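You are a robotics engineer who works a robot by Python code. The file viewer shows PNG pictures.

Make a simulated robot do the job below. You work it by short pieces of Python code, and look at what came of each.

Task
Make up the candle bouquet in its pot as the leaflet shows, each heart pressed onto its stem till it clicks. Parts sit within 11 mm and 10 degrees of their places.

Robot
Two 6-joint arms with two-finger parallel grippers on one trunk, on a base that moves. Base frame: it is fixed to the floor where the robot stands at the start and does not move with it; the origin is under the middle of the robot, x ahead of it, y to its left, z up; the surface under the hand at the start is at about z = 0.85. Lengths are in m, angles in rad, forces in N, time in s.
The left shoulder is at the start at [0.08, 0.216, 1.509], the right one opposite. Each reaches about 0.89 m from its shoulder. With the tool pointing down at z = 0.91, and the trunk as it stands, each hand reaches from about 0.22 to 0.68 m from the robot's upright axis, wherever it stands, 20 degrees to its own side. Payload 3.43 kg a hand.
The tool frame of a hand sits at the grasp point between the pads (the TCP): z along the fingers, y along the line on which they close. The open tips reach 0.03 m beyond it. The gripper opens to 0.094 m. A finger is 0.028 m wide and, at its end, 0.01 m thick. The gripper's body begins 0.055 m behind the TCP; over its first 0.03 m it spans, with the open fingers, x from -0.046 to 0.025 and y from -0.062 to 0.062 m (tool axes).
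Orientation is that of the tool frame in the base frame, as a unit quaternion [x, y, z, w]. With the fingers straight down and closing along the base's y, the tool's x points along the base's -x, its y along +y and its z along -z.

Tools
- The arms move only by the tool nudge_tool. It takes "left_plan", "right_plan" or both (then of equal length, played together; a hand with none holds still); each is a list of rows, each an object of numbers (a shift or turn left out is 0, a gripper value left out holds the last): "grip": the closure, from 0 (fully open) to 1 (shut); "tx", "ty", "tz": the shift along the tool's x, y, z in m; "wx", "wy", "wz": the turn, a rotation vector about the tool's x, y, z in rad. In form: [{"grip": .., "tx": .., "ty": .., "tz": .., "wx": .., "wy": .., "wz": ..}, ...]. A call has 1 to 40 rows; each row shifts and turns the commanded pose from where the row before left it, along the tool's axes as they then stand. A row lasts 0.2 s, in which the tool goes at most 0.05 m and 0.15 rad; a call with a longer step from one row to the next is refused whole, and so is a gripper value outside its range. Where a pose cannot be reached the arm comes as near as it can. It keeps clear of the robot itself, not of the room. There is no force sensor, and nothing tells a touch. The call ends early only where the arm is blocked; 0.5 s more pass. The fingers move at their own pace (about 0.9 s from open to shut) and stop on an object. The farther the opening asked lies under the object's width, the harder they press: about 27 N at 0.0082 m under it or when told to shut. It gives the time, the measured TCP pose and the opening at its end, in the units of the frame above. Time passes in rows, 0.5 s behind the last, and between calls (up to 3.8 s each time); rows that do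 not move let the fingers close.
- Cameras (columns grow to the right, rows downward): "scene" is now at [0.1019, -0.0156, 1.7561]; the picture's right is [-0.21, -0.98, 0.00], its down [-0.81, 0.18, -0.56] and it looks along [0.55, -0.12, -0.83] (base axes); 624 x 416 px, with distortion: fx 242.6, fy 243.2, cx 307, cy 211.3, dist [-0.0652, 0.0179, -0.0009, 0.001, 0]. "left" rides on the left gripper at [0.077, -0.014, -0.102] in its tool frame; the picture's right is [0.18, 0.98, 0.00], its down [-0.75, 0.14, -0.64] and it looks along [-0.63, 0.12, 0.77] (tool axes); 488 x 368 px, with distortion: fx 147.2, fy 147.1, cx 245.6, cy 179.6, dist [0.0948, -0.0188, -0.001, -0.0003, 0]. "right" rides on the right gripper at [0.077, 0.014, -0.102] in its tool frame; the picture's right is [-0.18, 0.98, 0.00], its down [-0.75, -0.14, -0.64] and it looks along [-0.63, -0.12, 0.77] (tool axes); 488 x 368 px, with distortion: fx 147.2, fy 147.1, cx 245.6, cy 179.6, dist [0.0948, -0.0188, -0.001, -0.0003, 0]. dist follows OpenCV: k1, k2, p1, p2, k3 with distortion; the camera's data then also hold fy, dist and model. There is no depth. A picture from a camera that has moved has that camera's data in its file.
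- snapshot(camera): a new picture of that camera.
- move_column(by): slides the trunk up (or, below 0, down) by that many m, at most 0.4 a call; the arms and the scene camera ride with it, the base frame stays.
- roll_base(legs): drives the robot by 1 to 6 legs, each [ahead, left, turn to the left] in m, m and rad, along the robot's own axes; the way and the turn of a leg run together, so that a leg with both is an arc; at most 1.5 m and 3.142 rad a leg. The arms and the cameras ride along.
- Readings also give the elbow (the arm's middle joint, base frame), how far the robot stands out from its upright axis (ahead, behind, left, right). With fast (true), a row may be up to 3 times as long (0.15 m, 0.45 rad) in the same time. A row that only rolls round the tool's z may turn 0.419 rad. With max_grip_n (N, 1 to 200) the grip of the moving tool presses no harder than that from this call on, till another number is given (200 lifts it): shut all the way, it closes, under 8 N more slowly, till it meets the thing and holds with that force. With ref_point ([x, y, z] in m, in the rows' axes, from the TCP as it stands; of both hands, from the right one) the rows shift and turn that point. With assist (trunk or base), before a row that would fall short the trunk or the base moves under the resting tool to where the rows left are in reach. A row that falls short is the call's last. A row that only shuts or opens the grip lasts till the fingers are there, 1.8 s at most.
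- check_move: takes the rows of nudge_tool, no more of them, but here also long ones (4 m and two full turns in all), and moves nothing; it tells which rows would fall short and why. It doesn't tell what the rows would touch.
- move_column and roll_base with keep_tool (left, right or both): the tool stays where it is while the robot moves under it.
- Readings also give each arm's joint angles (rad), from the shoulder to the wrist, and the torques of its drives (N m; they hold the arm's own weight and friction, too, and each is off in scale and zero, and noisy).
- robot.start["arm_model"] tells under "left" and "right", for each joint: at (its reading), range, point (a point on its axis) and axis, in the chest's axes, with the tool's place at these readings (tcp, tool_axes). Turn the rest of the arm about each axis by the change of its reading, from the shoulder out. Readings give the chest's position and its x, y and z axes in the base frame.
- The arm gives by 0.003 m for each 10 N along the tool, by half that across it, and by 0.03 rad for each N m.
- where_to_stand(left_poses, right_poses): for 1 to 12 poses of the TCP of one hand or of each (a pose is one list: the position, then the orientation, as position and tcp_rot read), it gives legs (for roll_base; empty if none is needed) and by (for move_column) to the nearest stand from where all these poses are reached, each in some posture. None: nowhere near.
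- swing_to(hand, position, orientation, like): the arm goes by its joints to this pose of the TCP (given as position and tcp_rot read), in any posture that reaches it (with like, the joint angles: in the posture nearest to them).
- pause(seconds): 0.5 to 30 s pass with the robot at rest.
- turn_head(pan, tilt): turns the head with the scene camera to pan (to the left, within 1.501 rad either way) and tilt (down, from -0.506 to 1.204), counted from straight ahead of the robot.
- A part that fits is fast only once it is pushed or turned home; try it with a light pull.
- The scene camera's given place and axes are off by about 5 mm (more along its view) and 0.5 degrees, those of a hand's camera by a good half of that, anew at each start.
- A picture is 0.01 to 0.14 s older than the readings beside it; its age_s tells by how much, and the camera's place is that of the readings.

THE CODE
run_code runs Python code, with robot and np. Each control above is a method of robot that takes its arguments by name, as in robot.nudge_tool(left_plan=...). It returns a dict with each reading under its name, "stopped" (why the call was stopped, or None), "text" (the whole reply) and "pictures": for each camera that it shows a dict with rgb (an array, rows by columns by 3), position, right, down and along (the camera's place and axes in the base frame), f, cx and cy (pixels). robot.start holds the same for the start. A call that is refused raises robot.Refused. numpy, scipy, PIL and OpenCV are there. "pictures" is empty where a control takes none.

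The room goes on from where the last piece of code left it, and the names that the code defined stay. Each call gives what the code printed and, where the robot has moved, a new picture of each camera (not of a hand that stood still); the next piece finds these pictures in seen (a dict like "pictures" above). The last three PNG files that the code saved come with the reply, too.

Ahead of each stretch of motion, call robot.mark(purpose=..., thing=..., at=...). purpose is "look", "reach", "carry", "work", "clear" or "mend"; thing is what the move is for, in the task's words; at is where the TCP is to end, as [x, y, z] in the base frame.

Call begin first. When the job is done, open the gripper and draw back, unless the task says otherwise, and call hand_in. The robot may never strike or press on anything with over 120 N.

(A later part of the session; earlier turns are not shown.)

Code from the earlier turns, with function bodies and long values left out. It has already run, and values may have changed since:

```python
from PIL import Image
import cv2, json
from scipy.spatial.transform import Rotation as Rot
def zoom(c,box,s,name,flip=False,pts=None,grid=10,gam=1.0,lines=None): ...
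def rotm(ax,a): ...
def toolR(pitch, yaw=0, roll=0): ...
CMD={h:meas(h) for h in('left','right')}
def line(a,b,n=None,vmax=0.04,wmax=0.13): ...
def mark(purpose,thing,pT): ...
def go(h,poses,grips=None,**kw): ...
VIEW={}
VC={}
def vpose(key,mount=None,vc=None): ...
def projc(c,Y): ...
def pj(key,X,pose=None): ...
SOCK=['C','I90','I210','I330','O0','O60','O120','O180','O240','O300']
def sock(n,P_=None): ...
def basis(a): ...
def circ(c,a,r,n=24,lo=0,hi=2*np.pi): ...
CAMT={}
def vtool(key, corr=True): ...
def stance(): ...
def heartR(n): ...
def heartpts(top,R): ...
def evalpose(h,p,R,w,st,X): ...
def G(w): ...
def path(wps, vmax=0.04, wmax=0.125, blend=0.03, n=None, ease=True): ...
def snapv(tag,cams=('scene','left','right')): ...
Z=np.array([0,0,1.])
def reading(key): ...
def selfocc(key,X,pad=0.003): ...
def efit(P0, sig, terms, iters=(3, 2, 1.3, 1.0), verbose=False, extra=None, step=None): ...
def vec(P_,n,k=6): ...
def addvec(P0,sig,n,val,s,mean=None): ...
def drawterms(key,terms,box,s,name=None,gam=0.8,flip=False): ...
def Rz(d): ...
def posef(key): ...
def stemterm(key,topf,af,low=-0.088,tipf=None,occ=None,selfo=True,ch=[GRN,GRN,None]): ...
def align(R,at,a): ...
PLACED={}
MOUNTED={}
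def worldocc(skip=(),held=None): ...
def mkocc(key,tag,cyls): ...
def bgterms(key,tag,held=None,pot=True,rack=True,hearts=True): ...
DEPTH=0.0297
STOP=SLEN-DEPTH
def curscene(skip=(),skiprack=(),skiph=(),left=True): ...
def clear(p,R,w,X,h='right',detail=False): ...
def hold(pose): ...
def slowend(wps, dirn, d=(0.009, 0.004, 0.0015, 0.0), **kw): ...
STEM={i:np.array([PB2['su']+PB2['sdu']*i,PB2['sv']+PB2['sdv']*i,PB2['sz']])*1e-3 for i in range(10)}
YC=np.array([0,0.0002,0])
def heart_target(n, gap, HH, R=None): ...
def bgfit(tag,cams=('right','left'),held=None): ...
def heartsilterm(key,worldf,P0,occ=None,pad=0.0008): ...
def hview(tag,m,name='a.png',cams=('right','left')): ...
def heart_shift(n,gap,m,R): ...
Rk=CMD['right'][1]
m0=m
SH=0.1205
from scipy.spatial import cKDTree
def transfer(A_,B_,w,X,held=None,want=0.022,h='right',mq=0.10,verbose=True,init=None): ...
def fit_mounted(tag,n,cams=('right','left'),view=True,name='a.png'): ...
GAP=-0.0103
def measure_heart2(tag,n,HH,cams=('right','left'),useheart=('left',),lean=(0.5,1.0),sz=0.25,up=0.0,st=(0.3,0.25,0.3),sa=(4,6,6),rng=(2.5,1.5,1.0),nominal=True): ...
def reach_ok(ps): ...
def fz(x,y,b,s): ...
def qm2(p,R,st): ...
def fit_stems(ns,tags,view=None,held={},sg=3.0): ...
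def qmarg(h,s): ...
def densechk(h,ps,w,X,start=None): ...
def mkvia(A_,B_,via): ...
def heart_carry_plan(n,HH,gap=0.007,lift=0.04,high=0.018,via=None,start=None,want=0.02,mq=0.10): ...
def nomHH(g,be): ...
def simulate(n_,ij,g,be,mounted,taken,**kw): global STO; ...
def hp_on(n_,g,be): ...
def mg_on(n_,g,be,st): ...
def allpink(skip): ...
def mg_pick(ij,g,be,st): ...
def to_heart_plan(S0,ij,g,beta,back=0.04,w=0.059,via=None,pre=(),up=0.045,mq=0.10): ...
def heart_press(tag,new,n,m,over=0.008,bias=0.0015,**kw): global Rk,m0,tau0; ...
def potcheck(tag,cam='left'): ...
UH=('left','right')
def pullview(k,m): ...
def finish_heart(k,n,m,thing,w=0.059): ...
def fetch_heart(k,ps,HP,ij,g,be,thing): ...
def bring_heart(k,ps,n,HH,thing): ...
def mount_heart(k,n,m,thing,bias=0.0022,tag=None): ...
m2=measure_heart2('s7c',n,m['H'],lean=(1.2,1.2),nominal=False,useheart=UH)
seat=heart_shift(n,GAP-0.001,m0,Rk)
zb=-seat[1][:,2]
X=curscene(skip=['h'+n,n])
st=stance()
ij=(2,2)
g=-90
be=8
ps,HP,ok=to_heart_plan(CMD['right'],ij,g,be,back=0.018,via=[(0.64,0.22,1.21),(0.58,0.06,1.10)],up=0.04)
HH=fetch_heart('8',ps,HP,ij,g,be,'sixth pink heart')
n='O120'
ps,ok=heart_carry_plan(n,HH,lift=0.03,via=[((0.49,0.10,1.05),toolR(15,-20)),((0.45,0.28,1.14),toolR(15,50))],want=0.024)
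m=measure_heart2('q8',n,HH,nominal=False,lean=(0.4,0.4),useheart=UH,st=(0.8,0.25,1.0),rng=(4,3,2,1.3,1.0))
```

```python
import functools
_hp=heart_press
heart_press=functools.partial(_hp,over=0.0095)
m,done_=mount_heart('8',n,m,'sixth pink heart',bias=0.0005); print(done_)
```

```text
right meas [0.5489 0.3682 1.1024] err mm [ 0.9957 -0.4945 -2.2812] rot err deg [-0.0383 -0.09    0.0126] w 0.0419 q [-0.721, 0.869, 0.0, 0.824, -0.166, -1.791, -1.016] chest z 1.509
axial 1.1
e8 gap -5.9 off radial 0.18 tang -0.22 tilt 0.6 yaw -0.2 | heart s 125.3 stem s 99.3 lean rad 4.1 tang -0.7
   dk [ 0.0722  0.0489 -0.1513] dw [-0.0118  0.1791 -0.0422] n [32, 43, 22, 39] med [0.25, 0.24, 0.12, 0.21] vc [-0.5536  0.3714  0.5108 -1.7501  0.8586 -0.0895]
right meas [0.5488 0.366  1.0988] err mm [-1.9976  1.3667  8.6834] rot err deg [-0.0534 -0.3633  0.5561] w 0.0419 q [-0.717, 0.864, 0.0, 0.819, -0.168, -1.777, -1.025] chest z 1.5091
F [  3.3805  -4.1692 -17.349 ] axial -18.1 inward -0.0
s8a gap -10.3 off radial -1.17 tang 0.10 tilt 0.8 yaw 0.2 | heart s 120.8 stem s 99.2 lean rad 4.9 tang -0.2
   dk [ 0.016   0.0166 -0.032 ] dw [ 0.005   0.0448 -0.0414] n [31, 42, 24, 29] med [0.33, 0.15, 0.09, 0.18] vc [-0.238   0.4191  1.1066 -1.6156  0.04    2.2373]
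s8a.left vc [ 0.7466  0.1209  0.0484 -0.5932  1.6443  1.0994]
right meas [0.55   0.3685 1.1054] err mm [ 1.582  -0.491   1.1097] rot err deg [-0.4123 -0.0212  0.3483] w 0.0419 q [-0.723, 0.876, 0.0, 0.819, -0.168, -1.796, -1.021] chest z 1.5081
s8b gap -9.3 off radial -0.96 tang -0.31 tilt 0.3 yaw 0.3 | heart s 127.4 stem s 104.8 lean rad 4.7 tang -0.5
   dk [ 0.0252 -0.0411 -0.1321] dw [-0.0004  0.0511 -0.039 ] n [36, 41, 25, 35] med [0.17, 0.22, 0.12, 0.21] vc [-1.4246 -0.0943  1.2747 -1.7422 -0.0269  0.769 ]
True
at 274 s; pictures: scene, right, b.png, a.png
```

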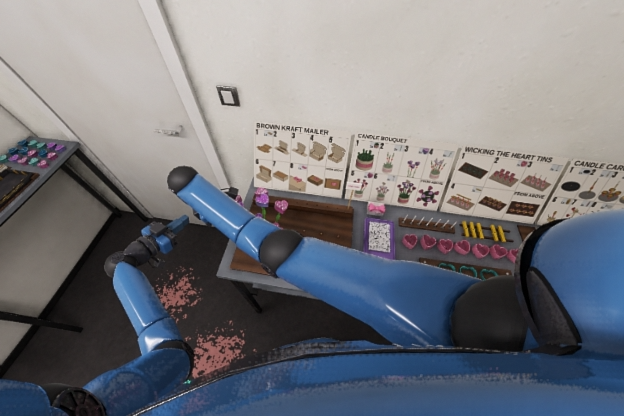

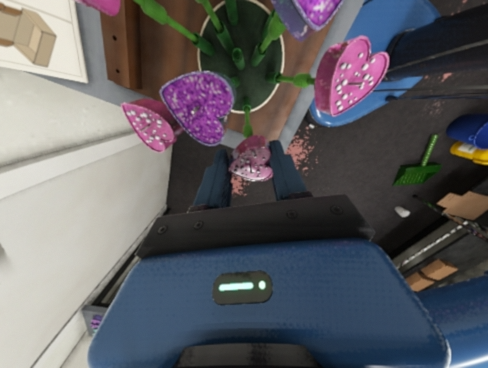

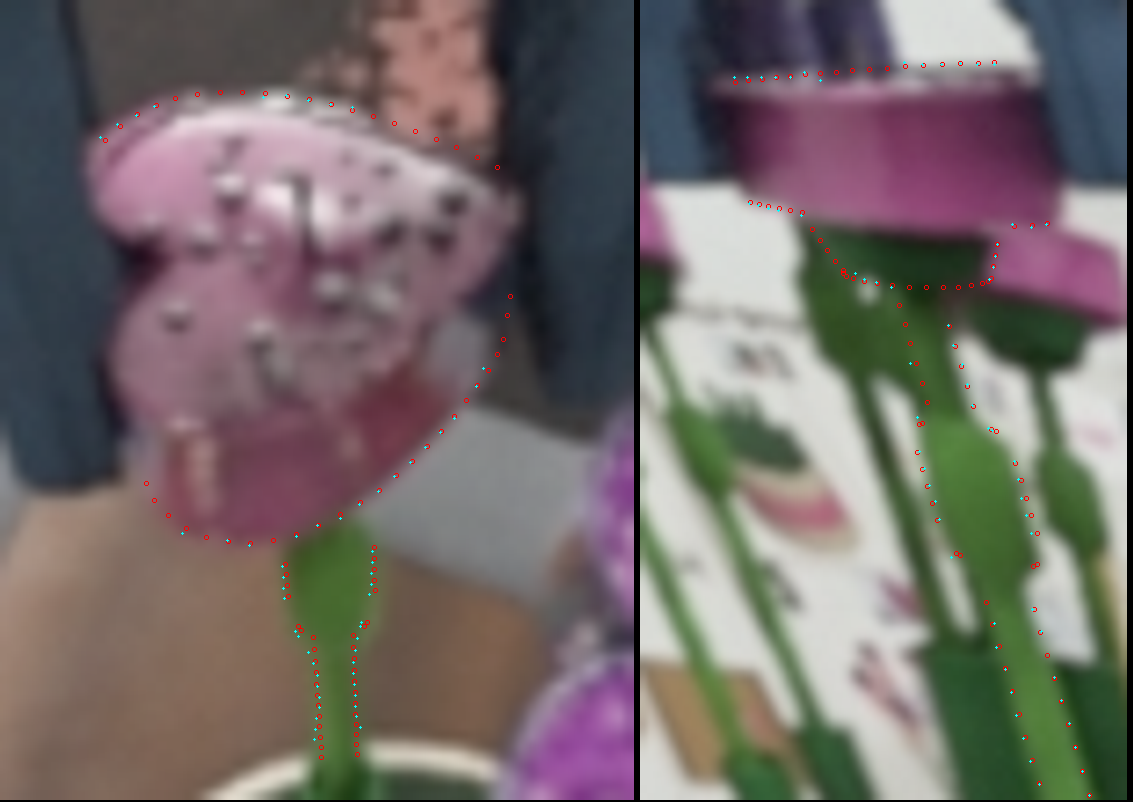

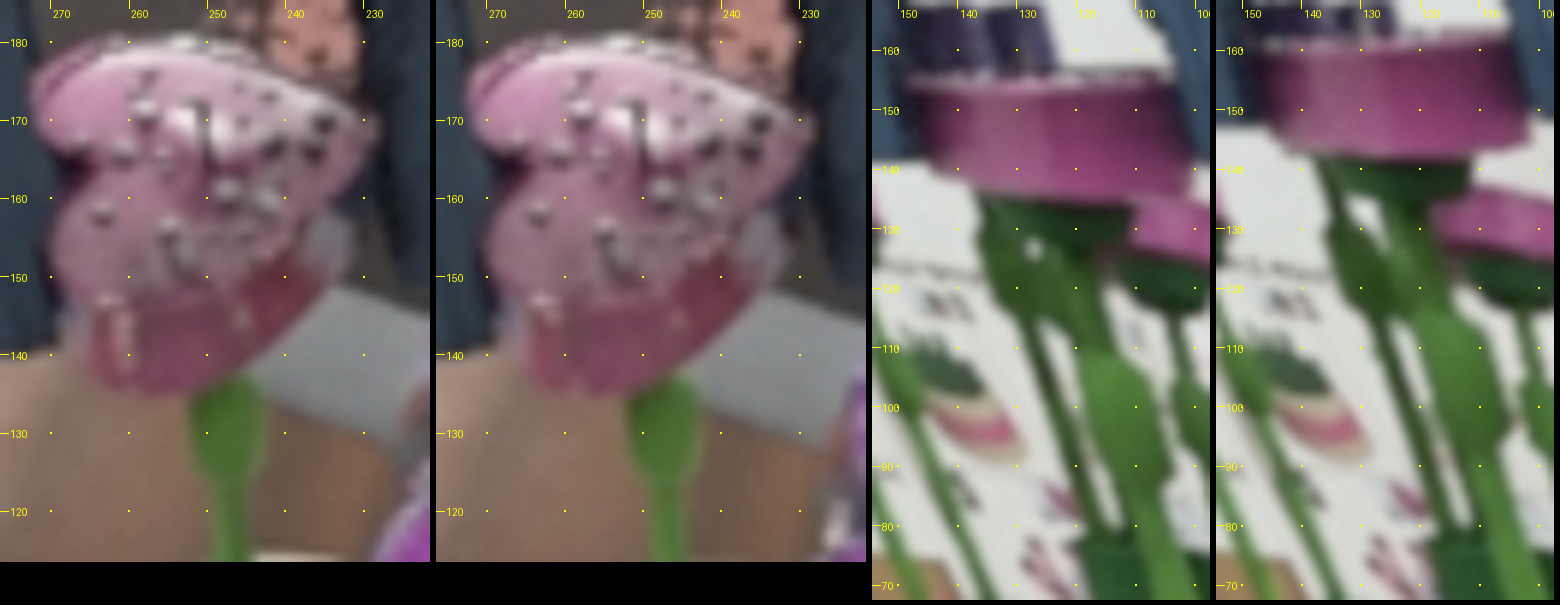

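```python
heart_press=_hp
finish_heart('8',n,m,'sixth pink heart')
def rodterm(key,pf,af,rf,s0,s1,occ=None,N=22,tip=False,ch=None):
    def cont(P_,eye):
        p,a=pf(P_),af(P_); side=np.cross(a,eye-p); side/=np.linalg.norm(side); ss=np.linspace(s0,s1,N)[:,None]
        X=np.r_[p+a*ss+side*rf(P_),p+a*ss-side*rf(P_)]; return X,np.tile(a,(2*N,1))
    def vis(P_,X,eye):
        v=~selfocc(key,X,0.001); return v if occ is None else v&~occ(X,eye)
    return dict(key=key,pose=posef(key),cont=cont,vis=vis,ch=ch,min=6)
keys=['h5.right','h5c.right','h6.right','h6c.right','h7.right','h8.right','p7.right','p7c.right','q6.right','e6.right']
P0={};sig={}; addvec(P0,sig,'p',np.zeros(2),[2,2]); addvec(P0,sig,'a',np.zeros(2),[15,15]); P0['r']=2.8; sig['r']=1
pf=lambda P_:np.array([STEM[9][0]+P_['p0']*1e-3,STEM[9][1]+P_['p1']*1e-3,0.897]); af=lambda P_:np.array([P_['a0']*1e-3,P_['a1']*1e-3,1])
T_=[rodterm(k,pf,af,lambda P_:P_['r']*1e-3,0.008,0.130) for k in keys]
Pd,SG=efit(P0,sig,T_,iters=(3,2,1.3,1.0)); print(Pd,SG,[(len(t['r']),float(np.median(np.abs(t['r'])).round(2)) if len(t['r']) else None) for t in T_])
STK=(pf(Pd),af(Pd)/np.linalg.norm(af(Pd)),Pd['r']*1e-3)
drawterms('p7.right',T_,(350,140,488,368),4,'b.png',flip=True)
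```

```text
clear of others [22, 22, 22, 22, 22, 22]
right meas [0.5483 0.3683 1.1196] err mm [ 0.7836 -2.1514  0.8314] rot err deg [-0.1166 -0.2753  0.0522] w 0.0589 q [-0.724, 0.878, 0.0, 0.857, -0.171, -1.836, -1.026] chest z 1.5081
u8 O120 top s 120.6 lean [-2.1513  3.2477 -1.189 ] yaw -1.0 +-0.8 tilt 2.4 [26, 45, 40, 56]
{'p0': np.float64(-0.31288500378384787), 'p1': np.float64(0.569109766847706), 'a0': np.float64(3.3666324644855847), 'a1': np.float64(0.6754314490569497), 'r': np.float64(2.7345915822862654)} {'p0': np.float64(0.25027352007170406), 'p1': np.float64(0.3046495164625804), 'a0': np.float64(3.9021133802552117), 'a1': np.float64(5.128724473447129), 'r': np.float64(0.03229449162518354)} [(34, 0.33), (35, 0.3), (41, 0.21), (37, 0.15), (29, 0.16), (16, 0.1), (6, 0.72), (39, 0.69), (42, 0.18), (41, 0.23)]
at 276 s; pictures: scene, right, a.png, b.png
```

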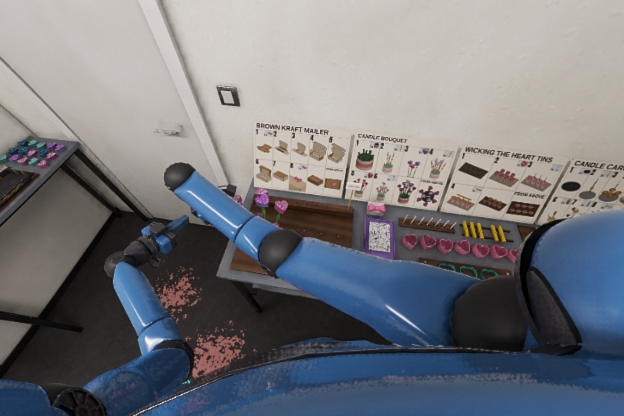

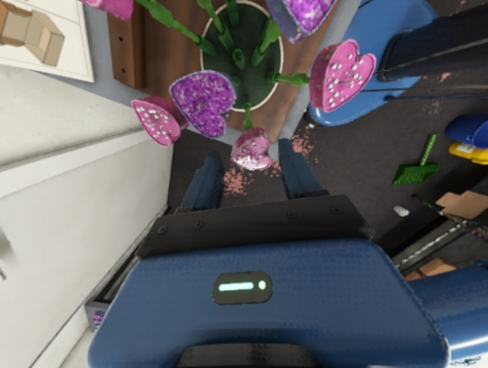

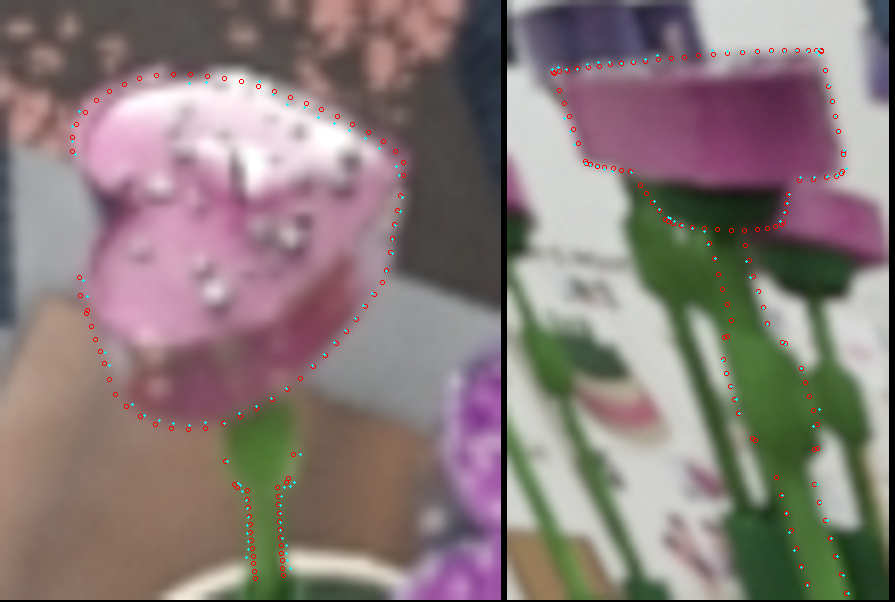

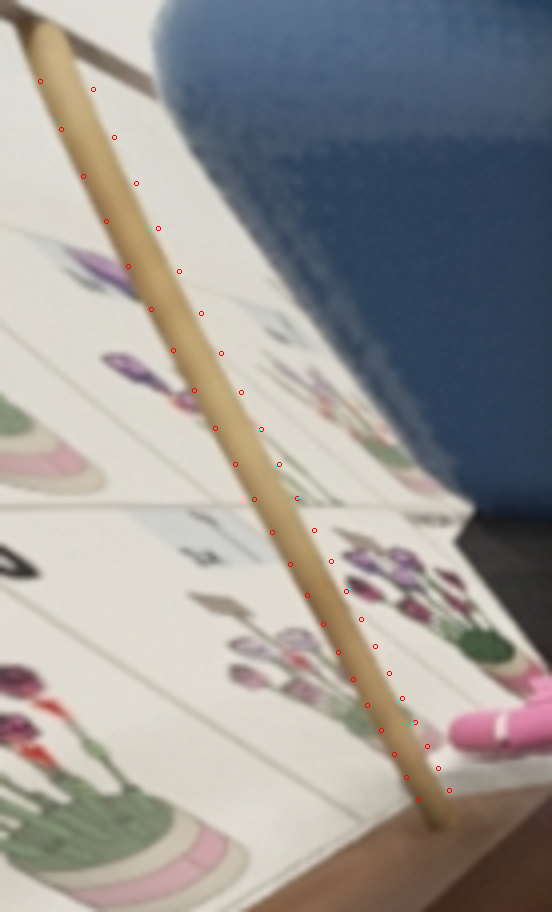

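```python
CC=np.array([0.8031,-0.0365,1.052]); CL=0.1903; st=stance(); cC,aC=sock('C'); print(cC,aC)
def cgrasp(al,yaw=90): R=toolR(al,yaw); return np.array([0,0,0.004])-R[:,2]*0.016-R@YC,R
CARDIN=False; X=curscene(); CARDIN=True
for al in(20,25,30,35,40,45,50,60):
    pg,R=cgrasp(al); pk=[evalpose('right',CC+pg+Z*z,R,0.03,st,X) for z in(0,0.05)]
    pl=[evalpose('right',cC+Z*(CL+s)+pg+[0,dv,0],R,0.03,st,X) for s,dv in((-0.033,0),(0.006,0),(0.014,-0.06),(0.014,-0.14))]
    p=cC+Z*(CL+0.006)+pg; eye=p+R@CAMT['right'][0]; uv=projc(VIEW['u8.right']['c'],((cC-eye)@(R@CAMT['right'][1]))[None])[0]
    print(al,'pick',[round(float(x[0]),2) for x in pk],'place',[(round(float(x[0]),2),round(x[1]*1e3)) for x in pl],'mouth px',uv.round(0))
zoom(VIEW['u8.left']['rgb'],(60,20,180,200),5,'a.png',flip=True,gam=0.7,grid=10,lines=[pj('u8.left',np.array([cC,cC+Z*0.16])),pj('u8.left',circ(cC,Z,0.006,24)[0])])
```

```text
[0.5965 0.2832 1.0017] [0. 0. 1.]
20 pick [0.26, 0.13] place [(0.09, 22), (-0.0, 60), (-0.12, 74), (-0.23, 109)] mouth px [238.  59.]
25 pick [0.28, 0.15] place [(0.15, 22), (0.05, 60), (-0.06, 73), (-0.17, 110)] mouth px [235.  44.]
30 pick [0.29, 0.17] place [(0.21, 22), (0.12, 60), (0.01, 72), (-0.1, 111)] mouth px [232.  27.]
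35 pick [0.31, 0.19] place [(0.28, 22), (0.19, 60), (0.08, 71), (-0.03, 112)] mouth px [229.   8.]
40 pick [0.33, 0.22] place [(0.36, 22), (0.26, 60), (0.15, 70), (0.04, 111)] mouth px [224. -14.]
45 pick [0.34, 0.24] place [(0.43, 22), (0.34, 60), (0.23, 70), (0.11, 110)] mouth px [219. -39.]
50 pick [0.36, 0.26] place [(0.51, 22), (0.42, 61), (0.31, 69), (0.19, 109)] mouth px [213. -68.]
60 pick [0.25, 0.29] place [(0.66, 23), (0.58, 62), (0.47, 69), (0.33, 108)] mouth px [ 199. -133.]
at 276 s; pictures: a.png
```

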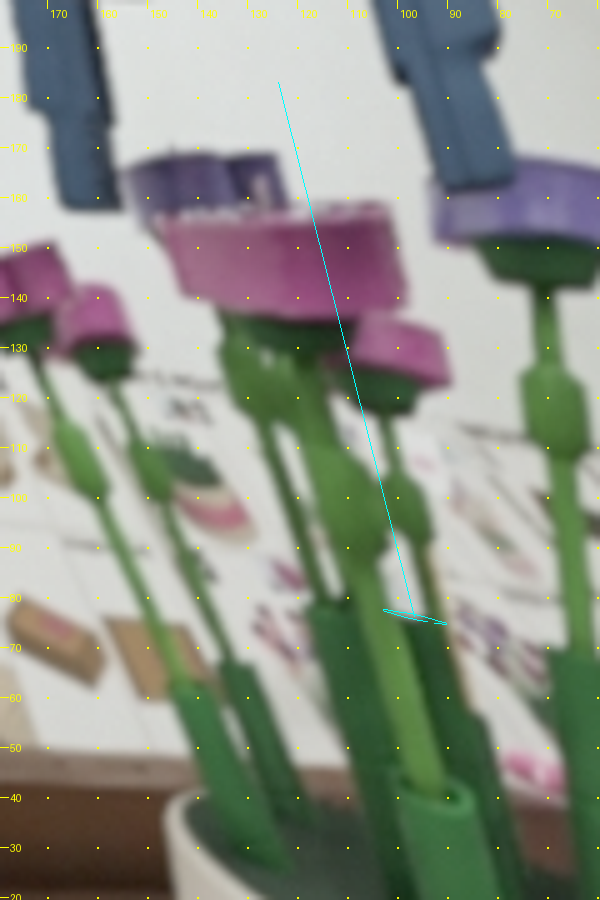

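```python
AL=31; pg,Rg=cgrasp(AL); GP=(CC+pg,Rg); X=curscene(); S0=CMD['right']
A_=(S0[0]-S0[1][:,2]*0.018,S0[1]); B_=(GP[0]-Rg[:,2]*0.05,Rg)
ps=slowend([S0]+transfer(A_,B_,0.059,X,via=mkvia(A_,B_,[(0.62,0.27,1.20),(0.75,0.08,1.15)]))+[GP],-Rg[:,2],d=(0.010,0.004,0.0),blend=0.012,wmax=0.14)
e=densechk('right',ps,0.059,X,S0); e=densechk('right',ps[8:],0.030,X,ps[7]); print(np.array([p for p,R in ps[2::2]]).round(3).tolist()); print(reach_ok(ps))
def cardpts(HC):
    P_=np.r_[[[x,y,z] for x in(-.003,.003) for y in np.linspace(-.029,.029,5) for z in(-.018,0,.018)],[[0,0,-z] for z in np.linspace(0.02,HC['L'],35)]]
    return HC['t']+P_@HC['R'].T
def card_at(tip,HC,tilt=0.0,yaw=0.0):
    Rc=rotm([1,0,0],np.radians(tilt))@Rz(yaw); R=Rc@HC['R'].T; return np.array(tip)+Rc[:,2]*HC['L']-R@HC['t'],R
def card_carry(HC,S0,s=0.010):
    global CARDIN
    sv=CARDIN; CARDIN=False; X=curscene(); CARDIN=sv; hp=cardpts(HC); p0,R0c=S0; u0=cC[0]
    ps=[(p0+[0,0,z],R0c) for z in(0.006,0.018,0.033)]
    A_=(p0+[0,0,0.052],R0c); E=[card_at([u0,v,z],HC,t_) for v,z,t_ in((0.125,1.018,17),(0.16,1.018,15),(0.22,1.018,9),(0.265,1.017,3),(cC[1]-0.004,1.016,0.5))]
    ps+=path([ps[-1]]+transfer(A_,E[0],0.006,X,held=hp,want=0.03)+[E[1]],blend=0.014,vmax=0.035,wmax=0.12,ease=False)
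    ps+=path(E[1:],vmax=0.02,wmax=0.05,blend=0.01,ease=False)+[card_at(cC+[0,dv,z],HC) for dv,z in((-0.001,s+0.002),(0,s+0.0005),(0,s))]
    e=densechk('right',ps,0.006,X,S0); pp=[S0]+ps
    dense=[q for a_,b_ in zip(pp[:-1],pp[1:]) for q in line(a_,b_,n=4)]; kd=cKDTree(X)
    sc=np.array([kd.query(p+hp@R.T)[0].min()-0.003 for p,R in dense]).reshape(-1,4).min(1); print('  card',np.round(sc*1e3).astype(int))
    print('  tip',np.array([p+R@hp[-1] for p,R in ps]).round(3).tolist())
    return ps,(e[:,1].min()>0.01 and e[:,0].min()>0.03 and sc[:-3].min()>0.008 and len(ps)<=40)
HCn=dict(t=-pg@Rg,R=Rg.T,L=CL); ps2,ok2=card_carry(HCn,GP); print(ok2)
```

```text
transfer cost 0.74 worst 0.01 ends [0.135 0.016] [0.169 0.027]
right 20 rows; clr [ 7 19 24 23 26 22 22 32 50 57 75 87 52 26 25 25 26 26 26 26] 
  marg [0.13 0.11 0.1  0.1  0.1  0.11 0.12 0.13 0.14 0.15 0.16 0.17 0.18 0.18 0.18 0.19 0.21 0.25 0.28 0.29]
right 12 rows; clr [58 65 84 85 49 19 14 11 11 11 11 11] 
  marg [0.14 0.15 0.16 0.17 0.18 0.18 0.18 0.19 0.21 0.25 0.28 0.29]
[[0.59, 0.349, 1.18], [0.643, 0.295, 1.188], [0.689, 0.235, 1.18], [0.728, 0.171, 1.166], [0.76, 0.104, 1.148], [0.783, 0.034, 1.13], [0.798, -0.039, 1.114], [0.803, -0.055, 1.087], [0.803, -0.047, 1.073]]
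every row is in reach
True
transfer cost 0.17 worst 0.00 ends [0.171 0.235] [0.048 0.077]
right 24 rows; clr [239 238 238 100 100 100 100 100 100 100 100 100 115 108 100  89  79  72  68  67  67  66  65  64] 
  marg [0.28 0.25 0.22 0.15 0.11 0.08 0.07 0.05 0.05 0.05 0.05 0.07 0.09 0.09 0.1  0.1  0.11 0.11 0.11 0.11 0.11 0.11 0.12 0.12]
  card [232 232 232 217 189 165 146 129 107  90  69  46  37  29  22  18  18  16  10   9  12  10   9   9]
  tip [[0.803, -0.036, 0.868], [0.803, -0.036, 0.88], [0.803, -0.036, 0.895], [0.789, -0.023, 0.92], [0.761, 0.003, 0.933], [0.734, 0.027, 0.946], [0.707, 0.049, 0.96], [0.679, 0.07, 0.975], [0.651, 0.091, 0.99], [0.622, 0.11, 1.005], [0.597, 0.132, 1.018], [0.597, 0.16, 1.018], [0.597, 0.174, 1.018], [0.597, 0.188, 1.018], [0.597, 0.202, 1.018], [0.597, 0.216, 1.018], [0.597, 0.229, 1.018], [0.597, 0.242, 1.017], [0.597, 0.255, 1.017], [0.597, 0.268, 1.017], [0.597, 0.279, 1.016], [0.597, 0.282, 1.014], [0.597, 0.283, 1.012], [0.597, 0.283, 1.012]]
True
at 276 s; pictures: scene
```

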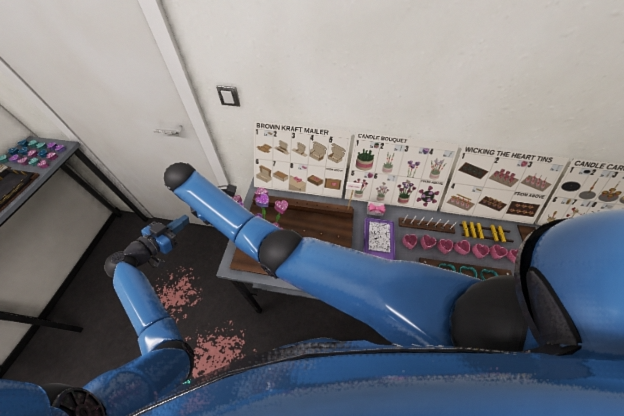

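```python
B_=(GP[0]+Z*0.048,Rg)
ps=slowend([S0]+transfer(A_,B_,0.045,X,via=mkvia(A_,B_,[(0.63,0.27,1.19),(0.755,0.09,1.16)]),want=0.024)+[GP],Z,d=(0.010,0.004,0.0),blend=0.012,wmax=0.14)
e=densechk('right',ps,0.059,X,S0); e2=densechk('right',ps[6:],0.032,X,ps[5]); print(np.array([p for p,R in ps[2::2]]).round(3).tolist())
if e[1:,1].min()>0.015 and e2[:,1].min()>0.008 and e[:,0].min()>0.05 and reach_ok(ps):
    mark('reach','card pick',GP[0]); go('right',ps,[None]*6+[G(0.032)]+[None]*(len(ps)-7)); snapv('hc')
    p,R=vtool('hc.right'); print('card in tool',(CC-p)@R*1e3,'nominal',HCn['t']*1e3)
    cb=np.array([CC+[x,y,z] for x in(-.003,.003) for y in(-.029,.029) for z in(-.018,.018)])
    Ls=[pj('hc.right',cb[[0,1,3,2,0]]),pj('hc.right',cb[[4,5,7,6,4]]),pj('hc.right',np.linspace(CC,CC-Z*0.155,10))]
    zoom(VIEW['hc.right']['rgb'],(190,10,310,215),5,'a.png',flip=True,gam=0.8,grid=10,lines=Ls)
```

```text
transfer cost 0.71 worst 0.02 ends [0.135 0.015] [0.18  0.023]
right 19 rows; clr [ 7 21 25 24 28 28 31 39 49 63 81 80 46 28 25 26 26 26 26] 
  marg [0.13 0.12 0.11 0.1  0.1  0.1  0.1  0.1  0.11 0.11 0.12 0.13 0.14 0.15 0.17 0.21 0.25 0.28 0.29]
right 13 rows; clr [31 41 54 69 86 81 47 24 14 12 12 12 12] 
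  marg [0.1  0.1  0.11 0.11 0.12 0.13 0.14 0.15 0.17 0.21 0.25 0.28 0.29]
[[0.568, 0.352, 1.174], [0.615, 0.289, 1.189], [0.663, 0.226, 1.185], [0.708, 0.16, 1.173], [0.747, 0.092, 1.158], [0.779, 0.022, 1.139], [0.803, -0.045, 1.11], [0.803, -0.045, 1.08], [0.803, -0.045, 1.07]]
every row is in reach
right meas [ 0.8015 -0.0465  1.0722] err mm [-1.837  -1.8077  2.4853] rot err deg [ 0.13   -0.1685  0.0234] w 0.0317 q [0.382, 0.592, 0.0, 1.155, 0.55, -1.717, -1.48] chest z 1.5084
card in tool [ 3.2772 -0.1981 22.8112] nominal [ 2.0602  0.2    19.4287]
at 280 s; pictures: scene, right, a.png
```

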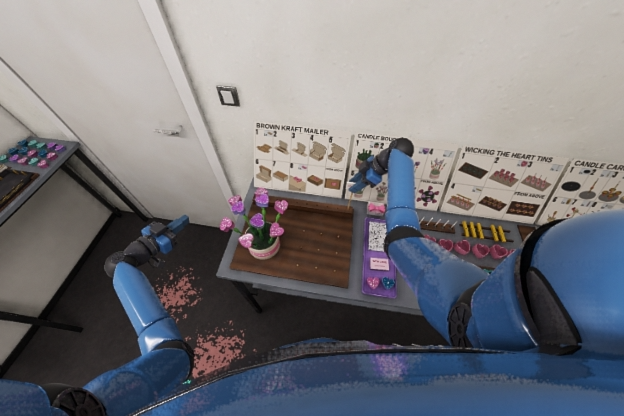

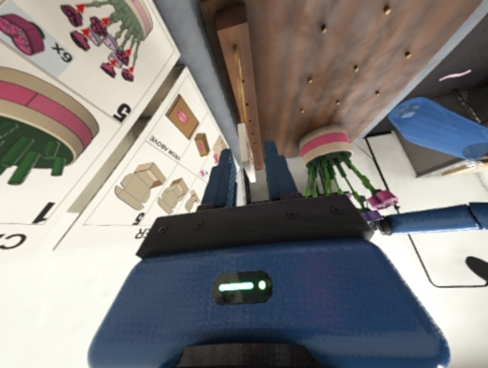

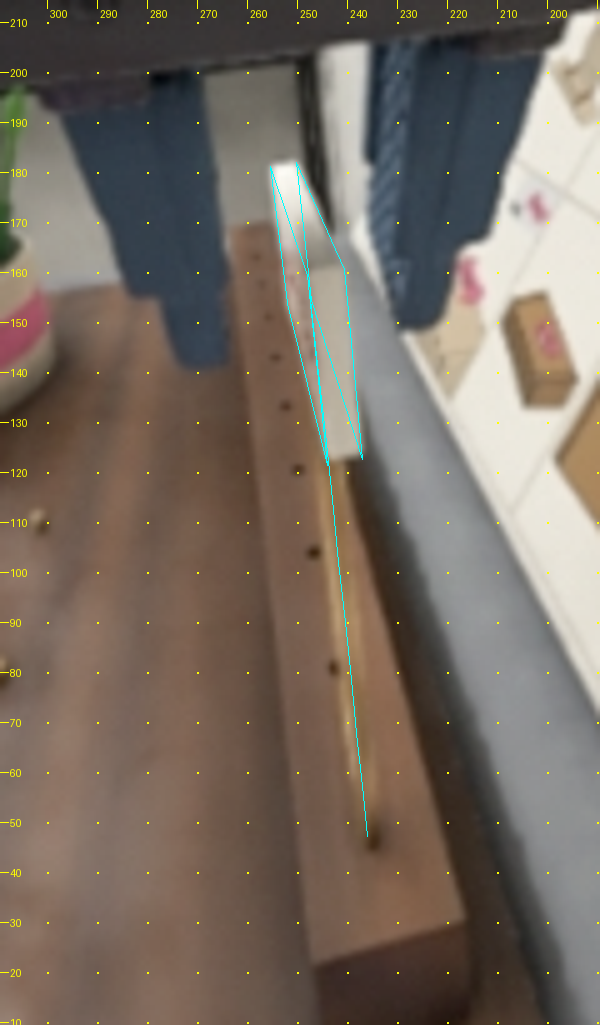

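```python
CMD['right']=vtool('hc.right'); go('right',[hold(CMD['right'])],[1.0]); snapv('hcc',('right',))
k='hcc.right'
# pose from the pot and the rack's holes
holes=np.array([[STEM[j][0],STEM[j][1],0.8972] for j in range(9)]); img=cv2.GaussianBlur(VIEW[k]['rgb'].astype(np.float32).sum(2),(0,0),0.8); ob=[]
for j,uv in enumerate(pj(k,holes)):
    x0,y0=np.round(uv).astype(int); W=img[y0-3:y0+4,x0-3:x0+4]; iy,ix=np.unravel_index(W.argmin(),W.shape); x1,y1=x0-3+ix,y0-3+iy
    f=lambda a_,b_,c_:0.5*(a_-c_)/(a_-2*b_+c_+1e-9); q=np.array([x1+f(*img[y1,x1-1:x1+2]),y1+f(*img[y1-1:y1+2,x1])]); print(j,uv.round(1),(q-uv).round(2),round(float(np.median(W)-W.min())))
    if 3<=j<=7: ob.append((j,q))
P0={};sig={}; addvec(P0,sig,k,np.zeros(6),[1.2,1.2,1.2,2.5,2.5,2.5]); pf_=posef(k)
Tq=bgterms(k,'hcc'); Pq,_=efit(P0,sig,Tq,iters=(3,2,1.3),extra=lambda P_:np.concatenate([(pj(k,holes[j],pf_(P_))[0]-q)/0.3 for j,q in ob])); VC[k]=vec(Pq,k); print(VC[k]*1e3)
p,R=vtool(k); print('card in tool',(CC-p)@R*1e3,'up',Z@R)
Ls=[pj(k,cb[[0,1,3,2,0]]),pj(k,cb[[4,5,7,6,4]]),pj(k,np.linspace(CC,CC-Z*0.155,10))]
zoom(VIEW[k]['rgb'],(215,30,285,200),6,'a.png',flip=True,gam=0.8,grid=10,lines=Ls,pts=pj(k,holes))
```

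```text
right meas [ 0.803  -0.0476  1.0712] err mm [ 0.2272 -2.0771 -2.0149] rot err deg [-0.0294  0.0681 -0.0024] w 0.0091 q [0.382, 0.592, 0.0, 1.154, 0.548, -1.717, -1.48] chest z 1.5084
0 [259.2 168.5] [-1.23  0.02] 7
1 [258.2 163.8] [-1.5  -3.68] 13
2 [257.1 158.4] [-3.23  2.08] 7
3 [255.7 151.8] [0.1  3.17] 11
4 [254.1 143.9] [ 0.31 -1.85] 54
5 [252.1 134.2] [ 0.19 -0.92] 52
6 [249.6 121.8] [ 0.38 -1.03] 45
7 [246.3 105.5] [ 0.52 -1.36] 86
8 [241.8  82.9] [ 1.28 -2.01] 105
[-0.83    1.5191  1.8168  2.1606  0.854  -0.5727]
card in tool [ 3.4242 -0.3724 21.6893] up [-0.5135 -0.0013 -0.8581]
at 281 s; pictures: scene, right, a.png
```

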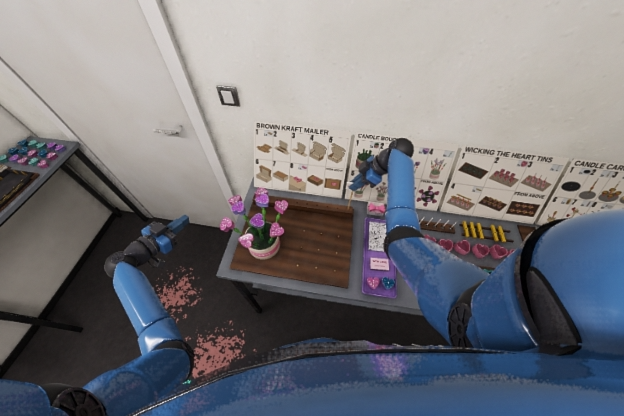

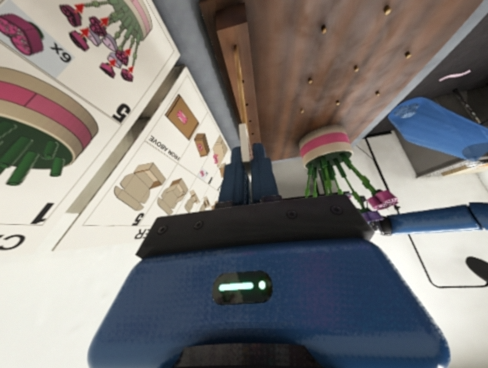

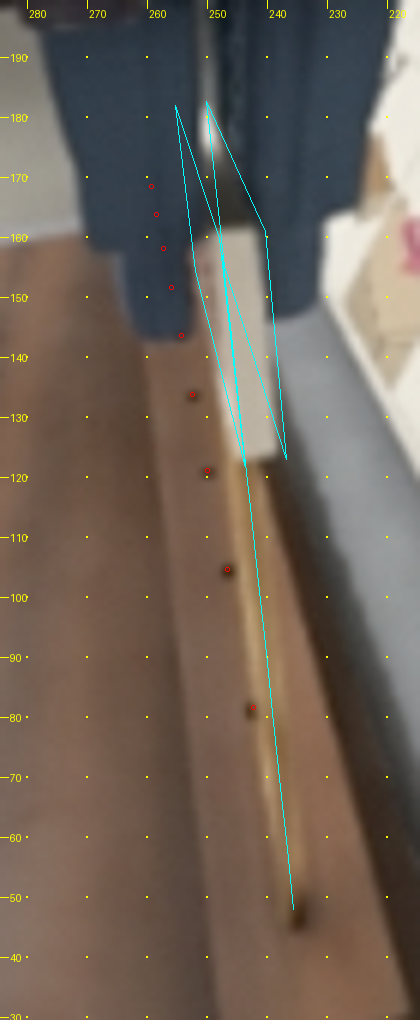

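```python
snapv('hcd',('right','scene')); print(reading('hcd.right')['right_grip_width'],reading('hcc.right')['right_grip_width'],reading('hcc.right')['time_s'],reading('hc.right')['time_s'])
ims=[np.array(zoom(VIEW[k_]['rgb'],(222,112,274,208),9,'a.png',flip=True,gam=0.6,grid=10)) for k_ in('hc.right','hcd.right','h8c.right')]
Image.fromarray(np.hstack(ims)).save('a.png')
```

```text
0.0091 0.0091 280.9 280.0
at 281 s; pictures: a.png
```

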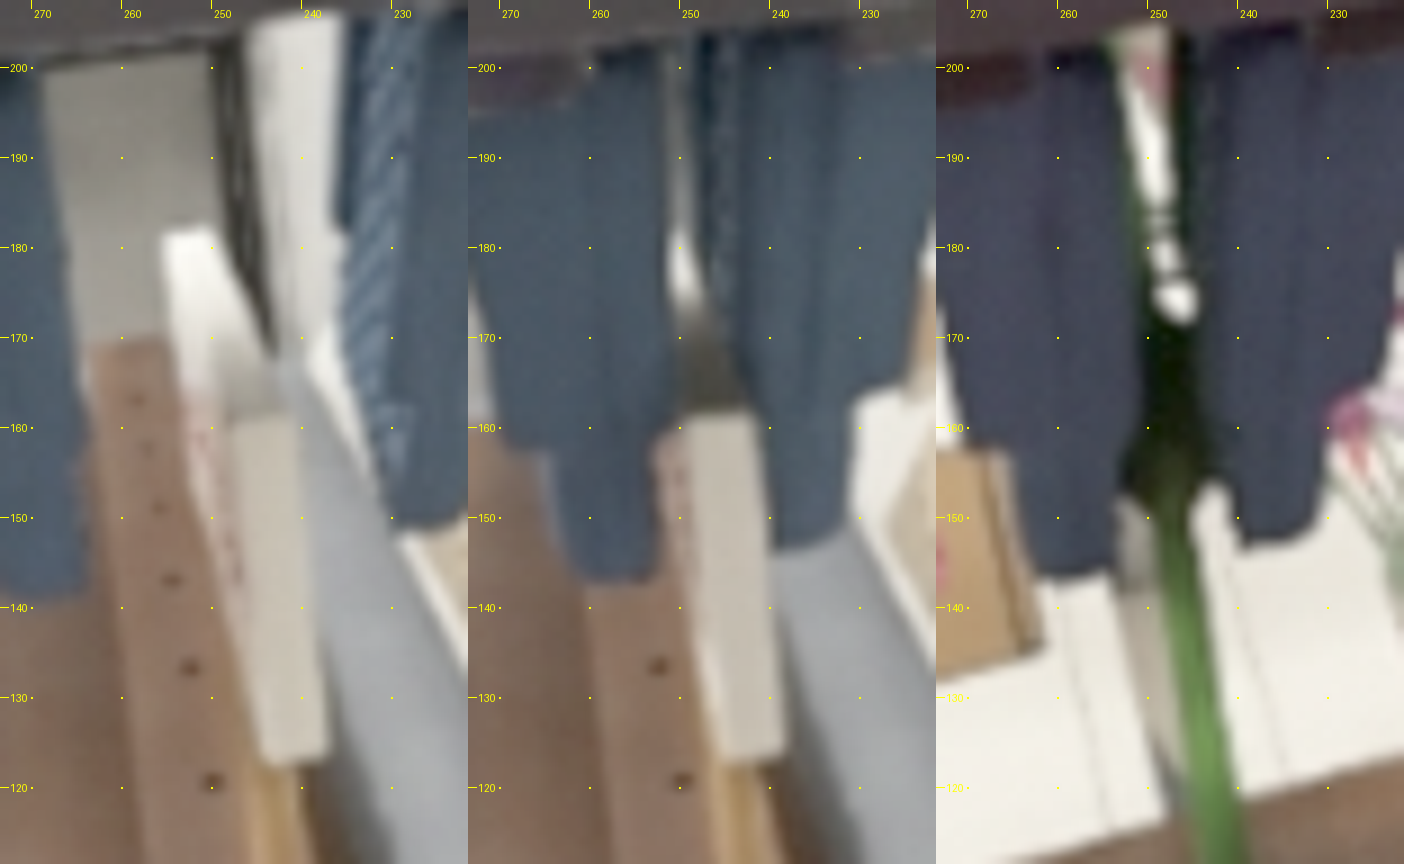

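```python
p,R=vtool('hcc.right'); CMD['right']=(p,R); t_=(CC-p)@R; t_[1]=0.0004; up_=Z@R; up_[1]=0; up_/=np.linalg.norm(up_); xh=np.array([0,-1.,0])
HC=dict(t=t_,R=np.c_[xh,np.cross(up_,xh),up_],L=CL); print(HC['R'].round(3),HCn['R'].round(3))
mark('carry','card pick',card_at(cC-Z*DEPTH,HC)[0]); go('right',[(p+[0,0,z],R) for z in(0.006,0.018,0.034,0.048,0.055)]); CARDIN=False
snapv('lc'); k='lc.right'; bgfit('lc',('right',)); p,R=vtool(k)
def cardlines(k,HC,kr=None):
    p,R=vtool(kr or k); Rw=R@HC['R']; c_=p+R@HC['t']; cb=np.array([c_+Rw@[x,y,z] for x in(-.003,.003) for y in(-.029,.029) for z in(-.018,.018)])
    side=np.cross(Rw[:,2],vpose(k)[0]-c_); side/=np.linalg.norm(side); ss=np.linspace(0.018,HC['L'],10)[:,None]
    return [pj(k,cb[[0,1,3,2,0]]),pj(k,cb[[4,5,7,6,4]])]+[pj(k,c_-Rw[:,2]*ss+side*e) for e in(-0.0026,0.0026)]
ims=[np.array(zoom(VIEW[k]['rgb'],(215,15,285,200),5,'a.png',flip=True,gam=0.8,grid=10,lines=l)) for l in(None,cardlines(k,HC))]
Image.fromarray(np.hstack(ims)).save('a.png')
```

```text
[[ 0.    -0.858 -0.514]
 [-1.     0.     0.   ]
 [ 0.     0.514 -0.858]] [[-0.    -0.857 -0.515]
 [-1.     0.     0.   ]
 [ 0.     0.515 -0.857]]
right meas [ 0.8027 -0.0466  1.1258] err mm [-0.0012 -1.9269 -1.569 ] rot err deg [-0.0398 -0.0504 -0.1276] w 0.0091 q [0.382, 0.614, 0.0, 1.288, 0.565, -1.85, -1.396] chest z 1.5084
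lc.right [-0.3608  0.4659 -0.0104 -1.2573  0.2082 -0.2303]
at 282 s; pictures: scene, right, a.png
```

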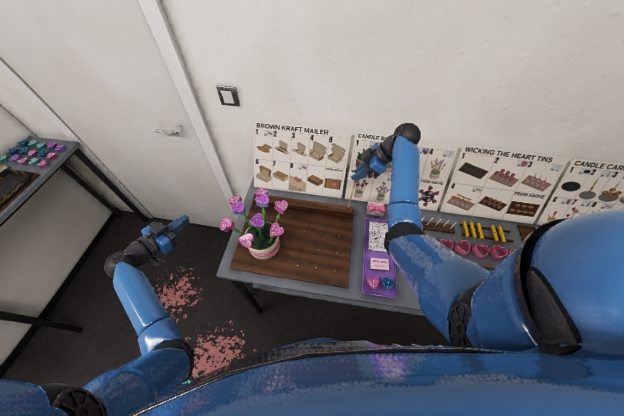

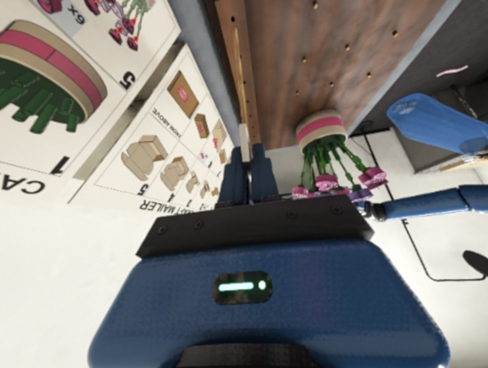

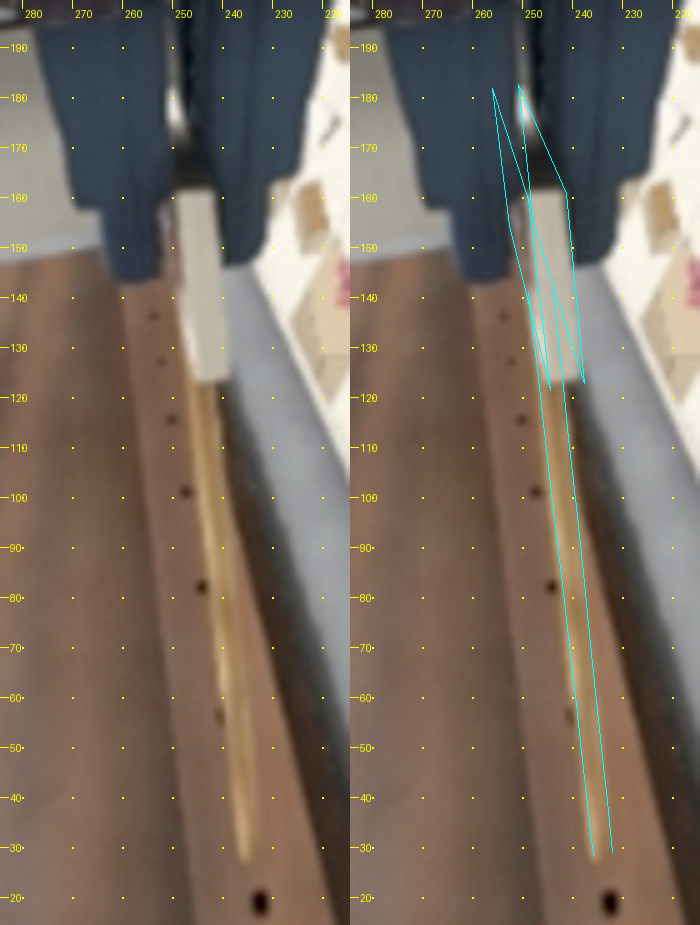

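```python
k='lc.right'; p,R=vtool(k); P0={};sig={}; addvec(P0,sig,'k',np.zeros(2),[0.5,6])
def ihc(P_): return HC['t']+[0,P_['k0']*1e-3,0], rotm(HC['R'][:,1],P_['k1']*1e-3)@HC['R']
Tq=[rodterm(k,lambda P_:p+R@ih_(P_)[0],lambda P_:-(R@ih_(P_)[1][:,2]),lambda P_:0.0027,0.045,0.186,N=30)]; ih_=ihc
Pq,SG=efit(P0,sig,Tq,iters=(2,1.3,1.0)); t_,R_=ihc(Pq); print(Pq,len(Tq[0]['r']),'tip',(t_-R_[:,2]*CL)*1e3,(HC['t']-HC['R'][:,2]*CL)*1e3); HC=dict(t=t_,R=R_,L=CL)
def fit_heart_multi(n,keys,store=True):
    c,a0=sock(n); b1,b2=basis(a0); t0,R0_=MOUNTED[n]; a1=R0_[:,2]; P0={};sig={}
    addvec(P0,sig,'b',np.zeros(6),[20,20,0.4,0.4,1.5,100]); addvec(P0,sig,'w',np.zeros(3),[12,12,0.1])
    def world(P_):
        a=a1+b1*P_['b0']*1e-3+b2*P_['b1']*1e-3; a/=np.linalg.norm(a)
        return t0-a1*(SH+0.015)+b1*P_['b2']*1e-3+b2*P_['b3']*1e-3+a*(SH+0.015+P_['b4']*1e-3),align(R0_,Z,a)@Rot.from_rotvec(vec(P_,'w',3)+[0,0,P_['b5']*1e-3]).as_matrix(),a
    potcy=[(*sock(m_),0.0065,-0.07,0.0) for m_ in SOCK]; S_=[]
    for k in keys:
        tag=k.split('.')[0]
        S_.append(stemterm(k,lambda P_:world(P_)[0]-world(P_)[2]*(SH-STOP),lambda P_:world(P_)[2],low=-0.093,occ=mkocc(k,tag,worldocc([n])+potcy+[(t0,a1,0.0115,-0.034,0)])))
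        S_.append(heartsilterm(k,lambda P_:world(P_)[:2],P0,occ=mkocc(k,tag,worldocc([n,'h'+n]))))
    Pd,SG=efit(P0,sig,S_,iters=(4,3,2,1.3,1.0)); th,Rh,a=world(Pd); d=th-c-a0*SH
    yaw=np.degrees(np.arctan2(Rh[:,0]@heartR(n)[:,1],Rh[:,0]@heartR(n)[:,0])); tot=np.degrees(Rot.from_matrix(heartR(n).T@Rh).magnitude())
    print('%-5s off %.1f mm (rad %.1f tang %.1f ax %.1f) yaw %.1f +-%.1f total angle %.1f moved %.1f'%(n,np.linalg.norm(d)*1e3,-d@heartR(n)[:,1]*1e3,d@heartR(n)[:,0]*1e3,d@a0*1e3,yaw,np.degrees(SG['b5']*1e-3),tot,np.linalg.norm(th-t0)*1e3),[len(t['r']) for t in S_])
    if store: MOUNTED[n]=(th,Rh); PLACED[n]=(th-a*(SH-STOP),a)
    return S_
TT=fit_heart_multi('I210',['u8.right','q8.right','u8.left','u6.left'])+fit_heart_multi('I330',['u6.right','u7.right','q7.right','q6.right'])+fit_heart_multi('I90',['u8.right','u7.right','u6.right','u6.left'])
drawterms('u7.right',TT,(60,0,340,180),4,'a.png',flip=True); drawterms('u8.right',TT,(110,0,390,180),4,'b.png',flip=True)
pa=heartpts(*MOUNTED['I210']); pb=heartpts(*MOUNTED['I330']); print('gap',pa[:,0].max(),pb[:,0].min(),heartpts(*MOUNTED['O240'])[:,0].max(),heartpts(*MOUNTED['O300'])[:,0].min(), 'I90 vmin',heartpts(*MOUNTED['I90'])[:,1].min())
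```

```text
{'k0': np.float64(0.2798503942116168), 'k1': np.float64(4.040635182837432)} 42 tip [101.1457   1.4488 184.9804] [101.1465   0.4    184.9818]
I210  off 5.8 mm (rad 5.2 tang 2.4 ax 1.0) yaw 1.1 +-0.6 total angle 2.7 moved 2.1 [2, 7, 3, 10, 49, 46, 50, 59]
I330  off 5.6 mm (rad 5.4 tang 0.2 ax -1.4) yaw -0.5 +-0.3 total angle 1.2 moved 3.5 [0, 31, 15, 32, 12, 31, 0, 40]
I90   off 5.2 mm (rad 5.0 tang -1.2 ax -0.0) yaw -2.6 +-0.3 total angle 3.3 moved 2.4 [0, 39, 4, 49, 0, 16, 38, 34]
gap 0.5836088120024139 0.6186984115029207 0.5758796416895031 0.6238901441692186 I90 vmin 0.30661327800666577
at 282 s; pictures: a.png, b.png
```

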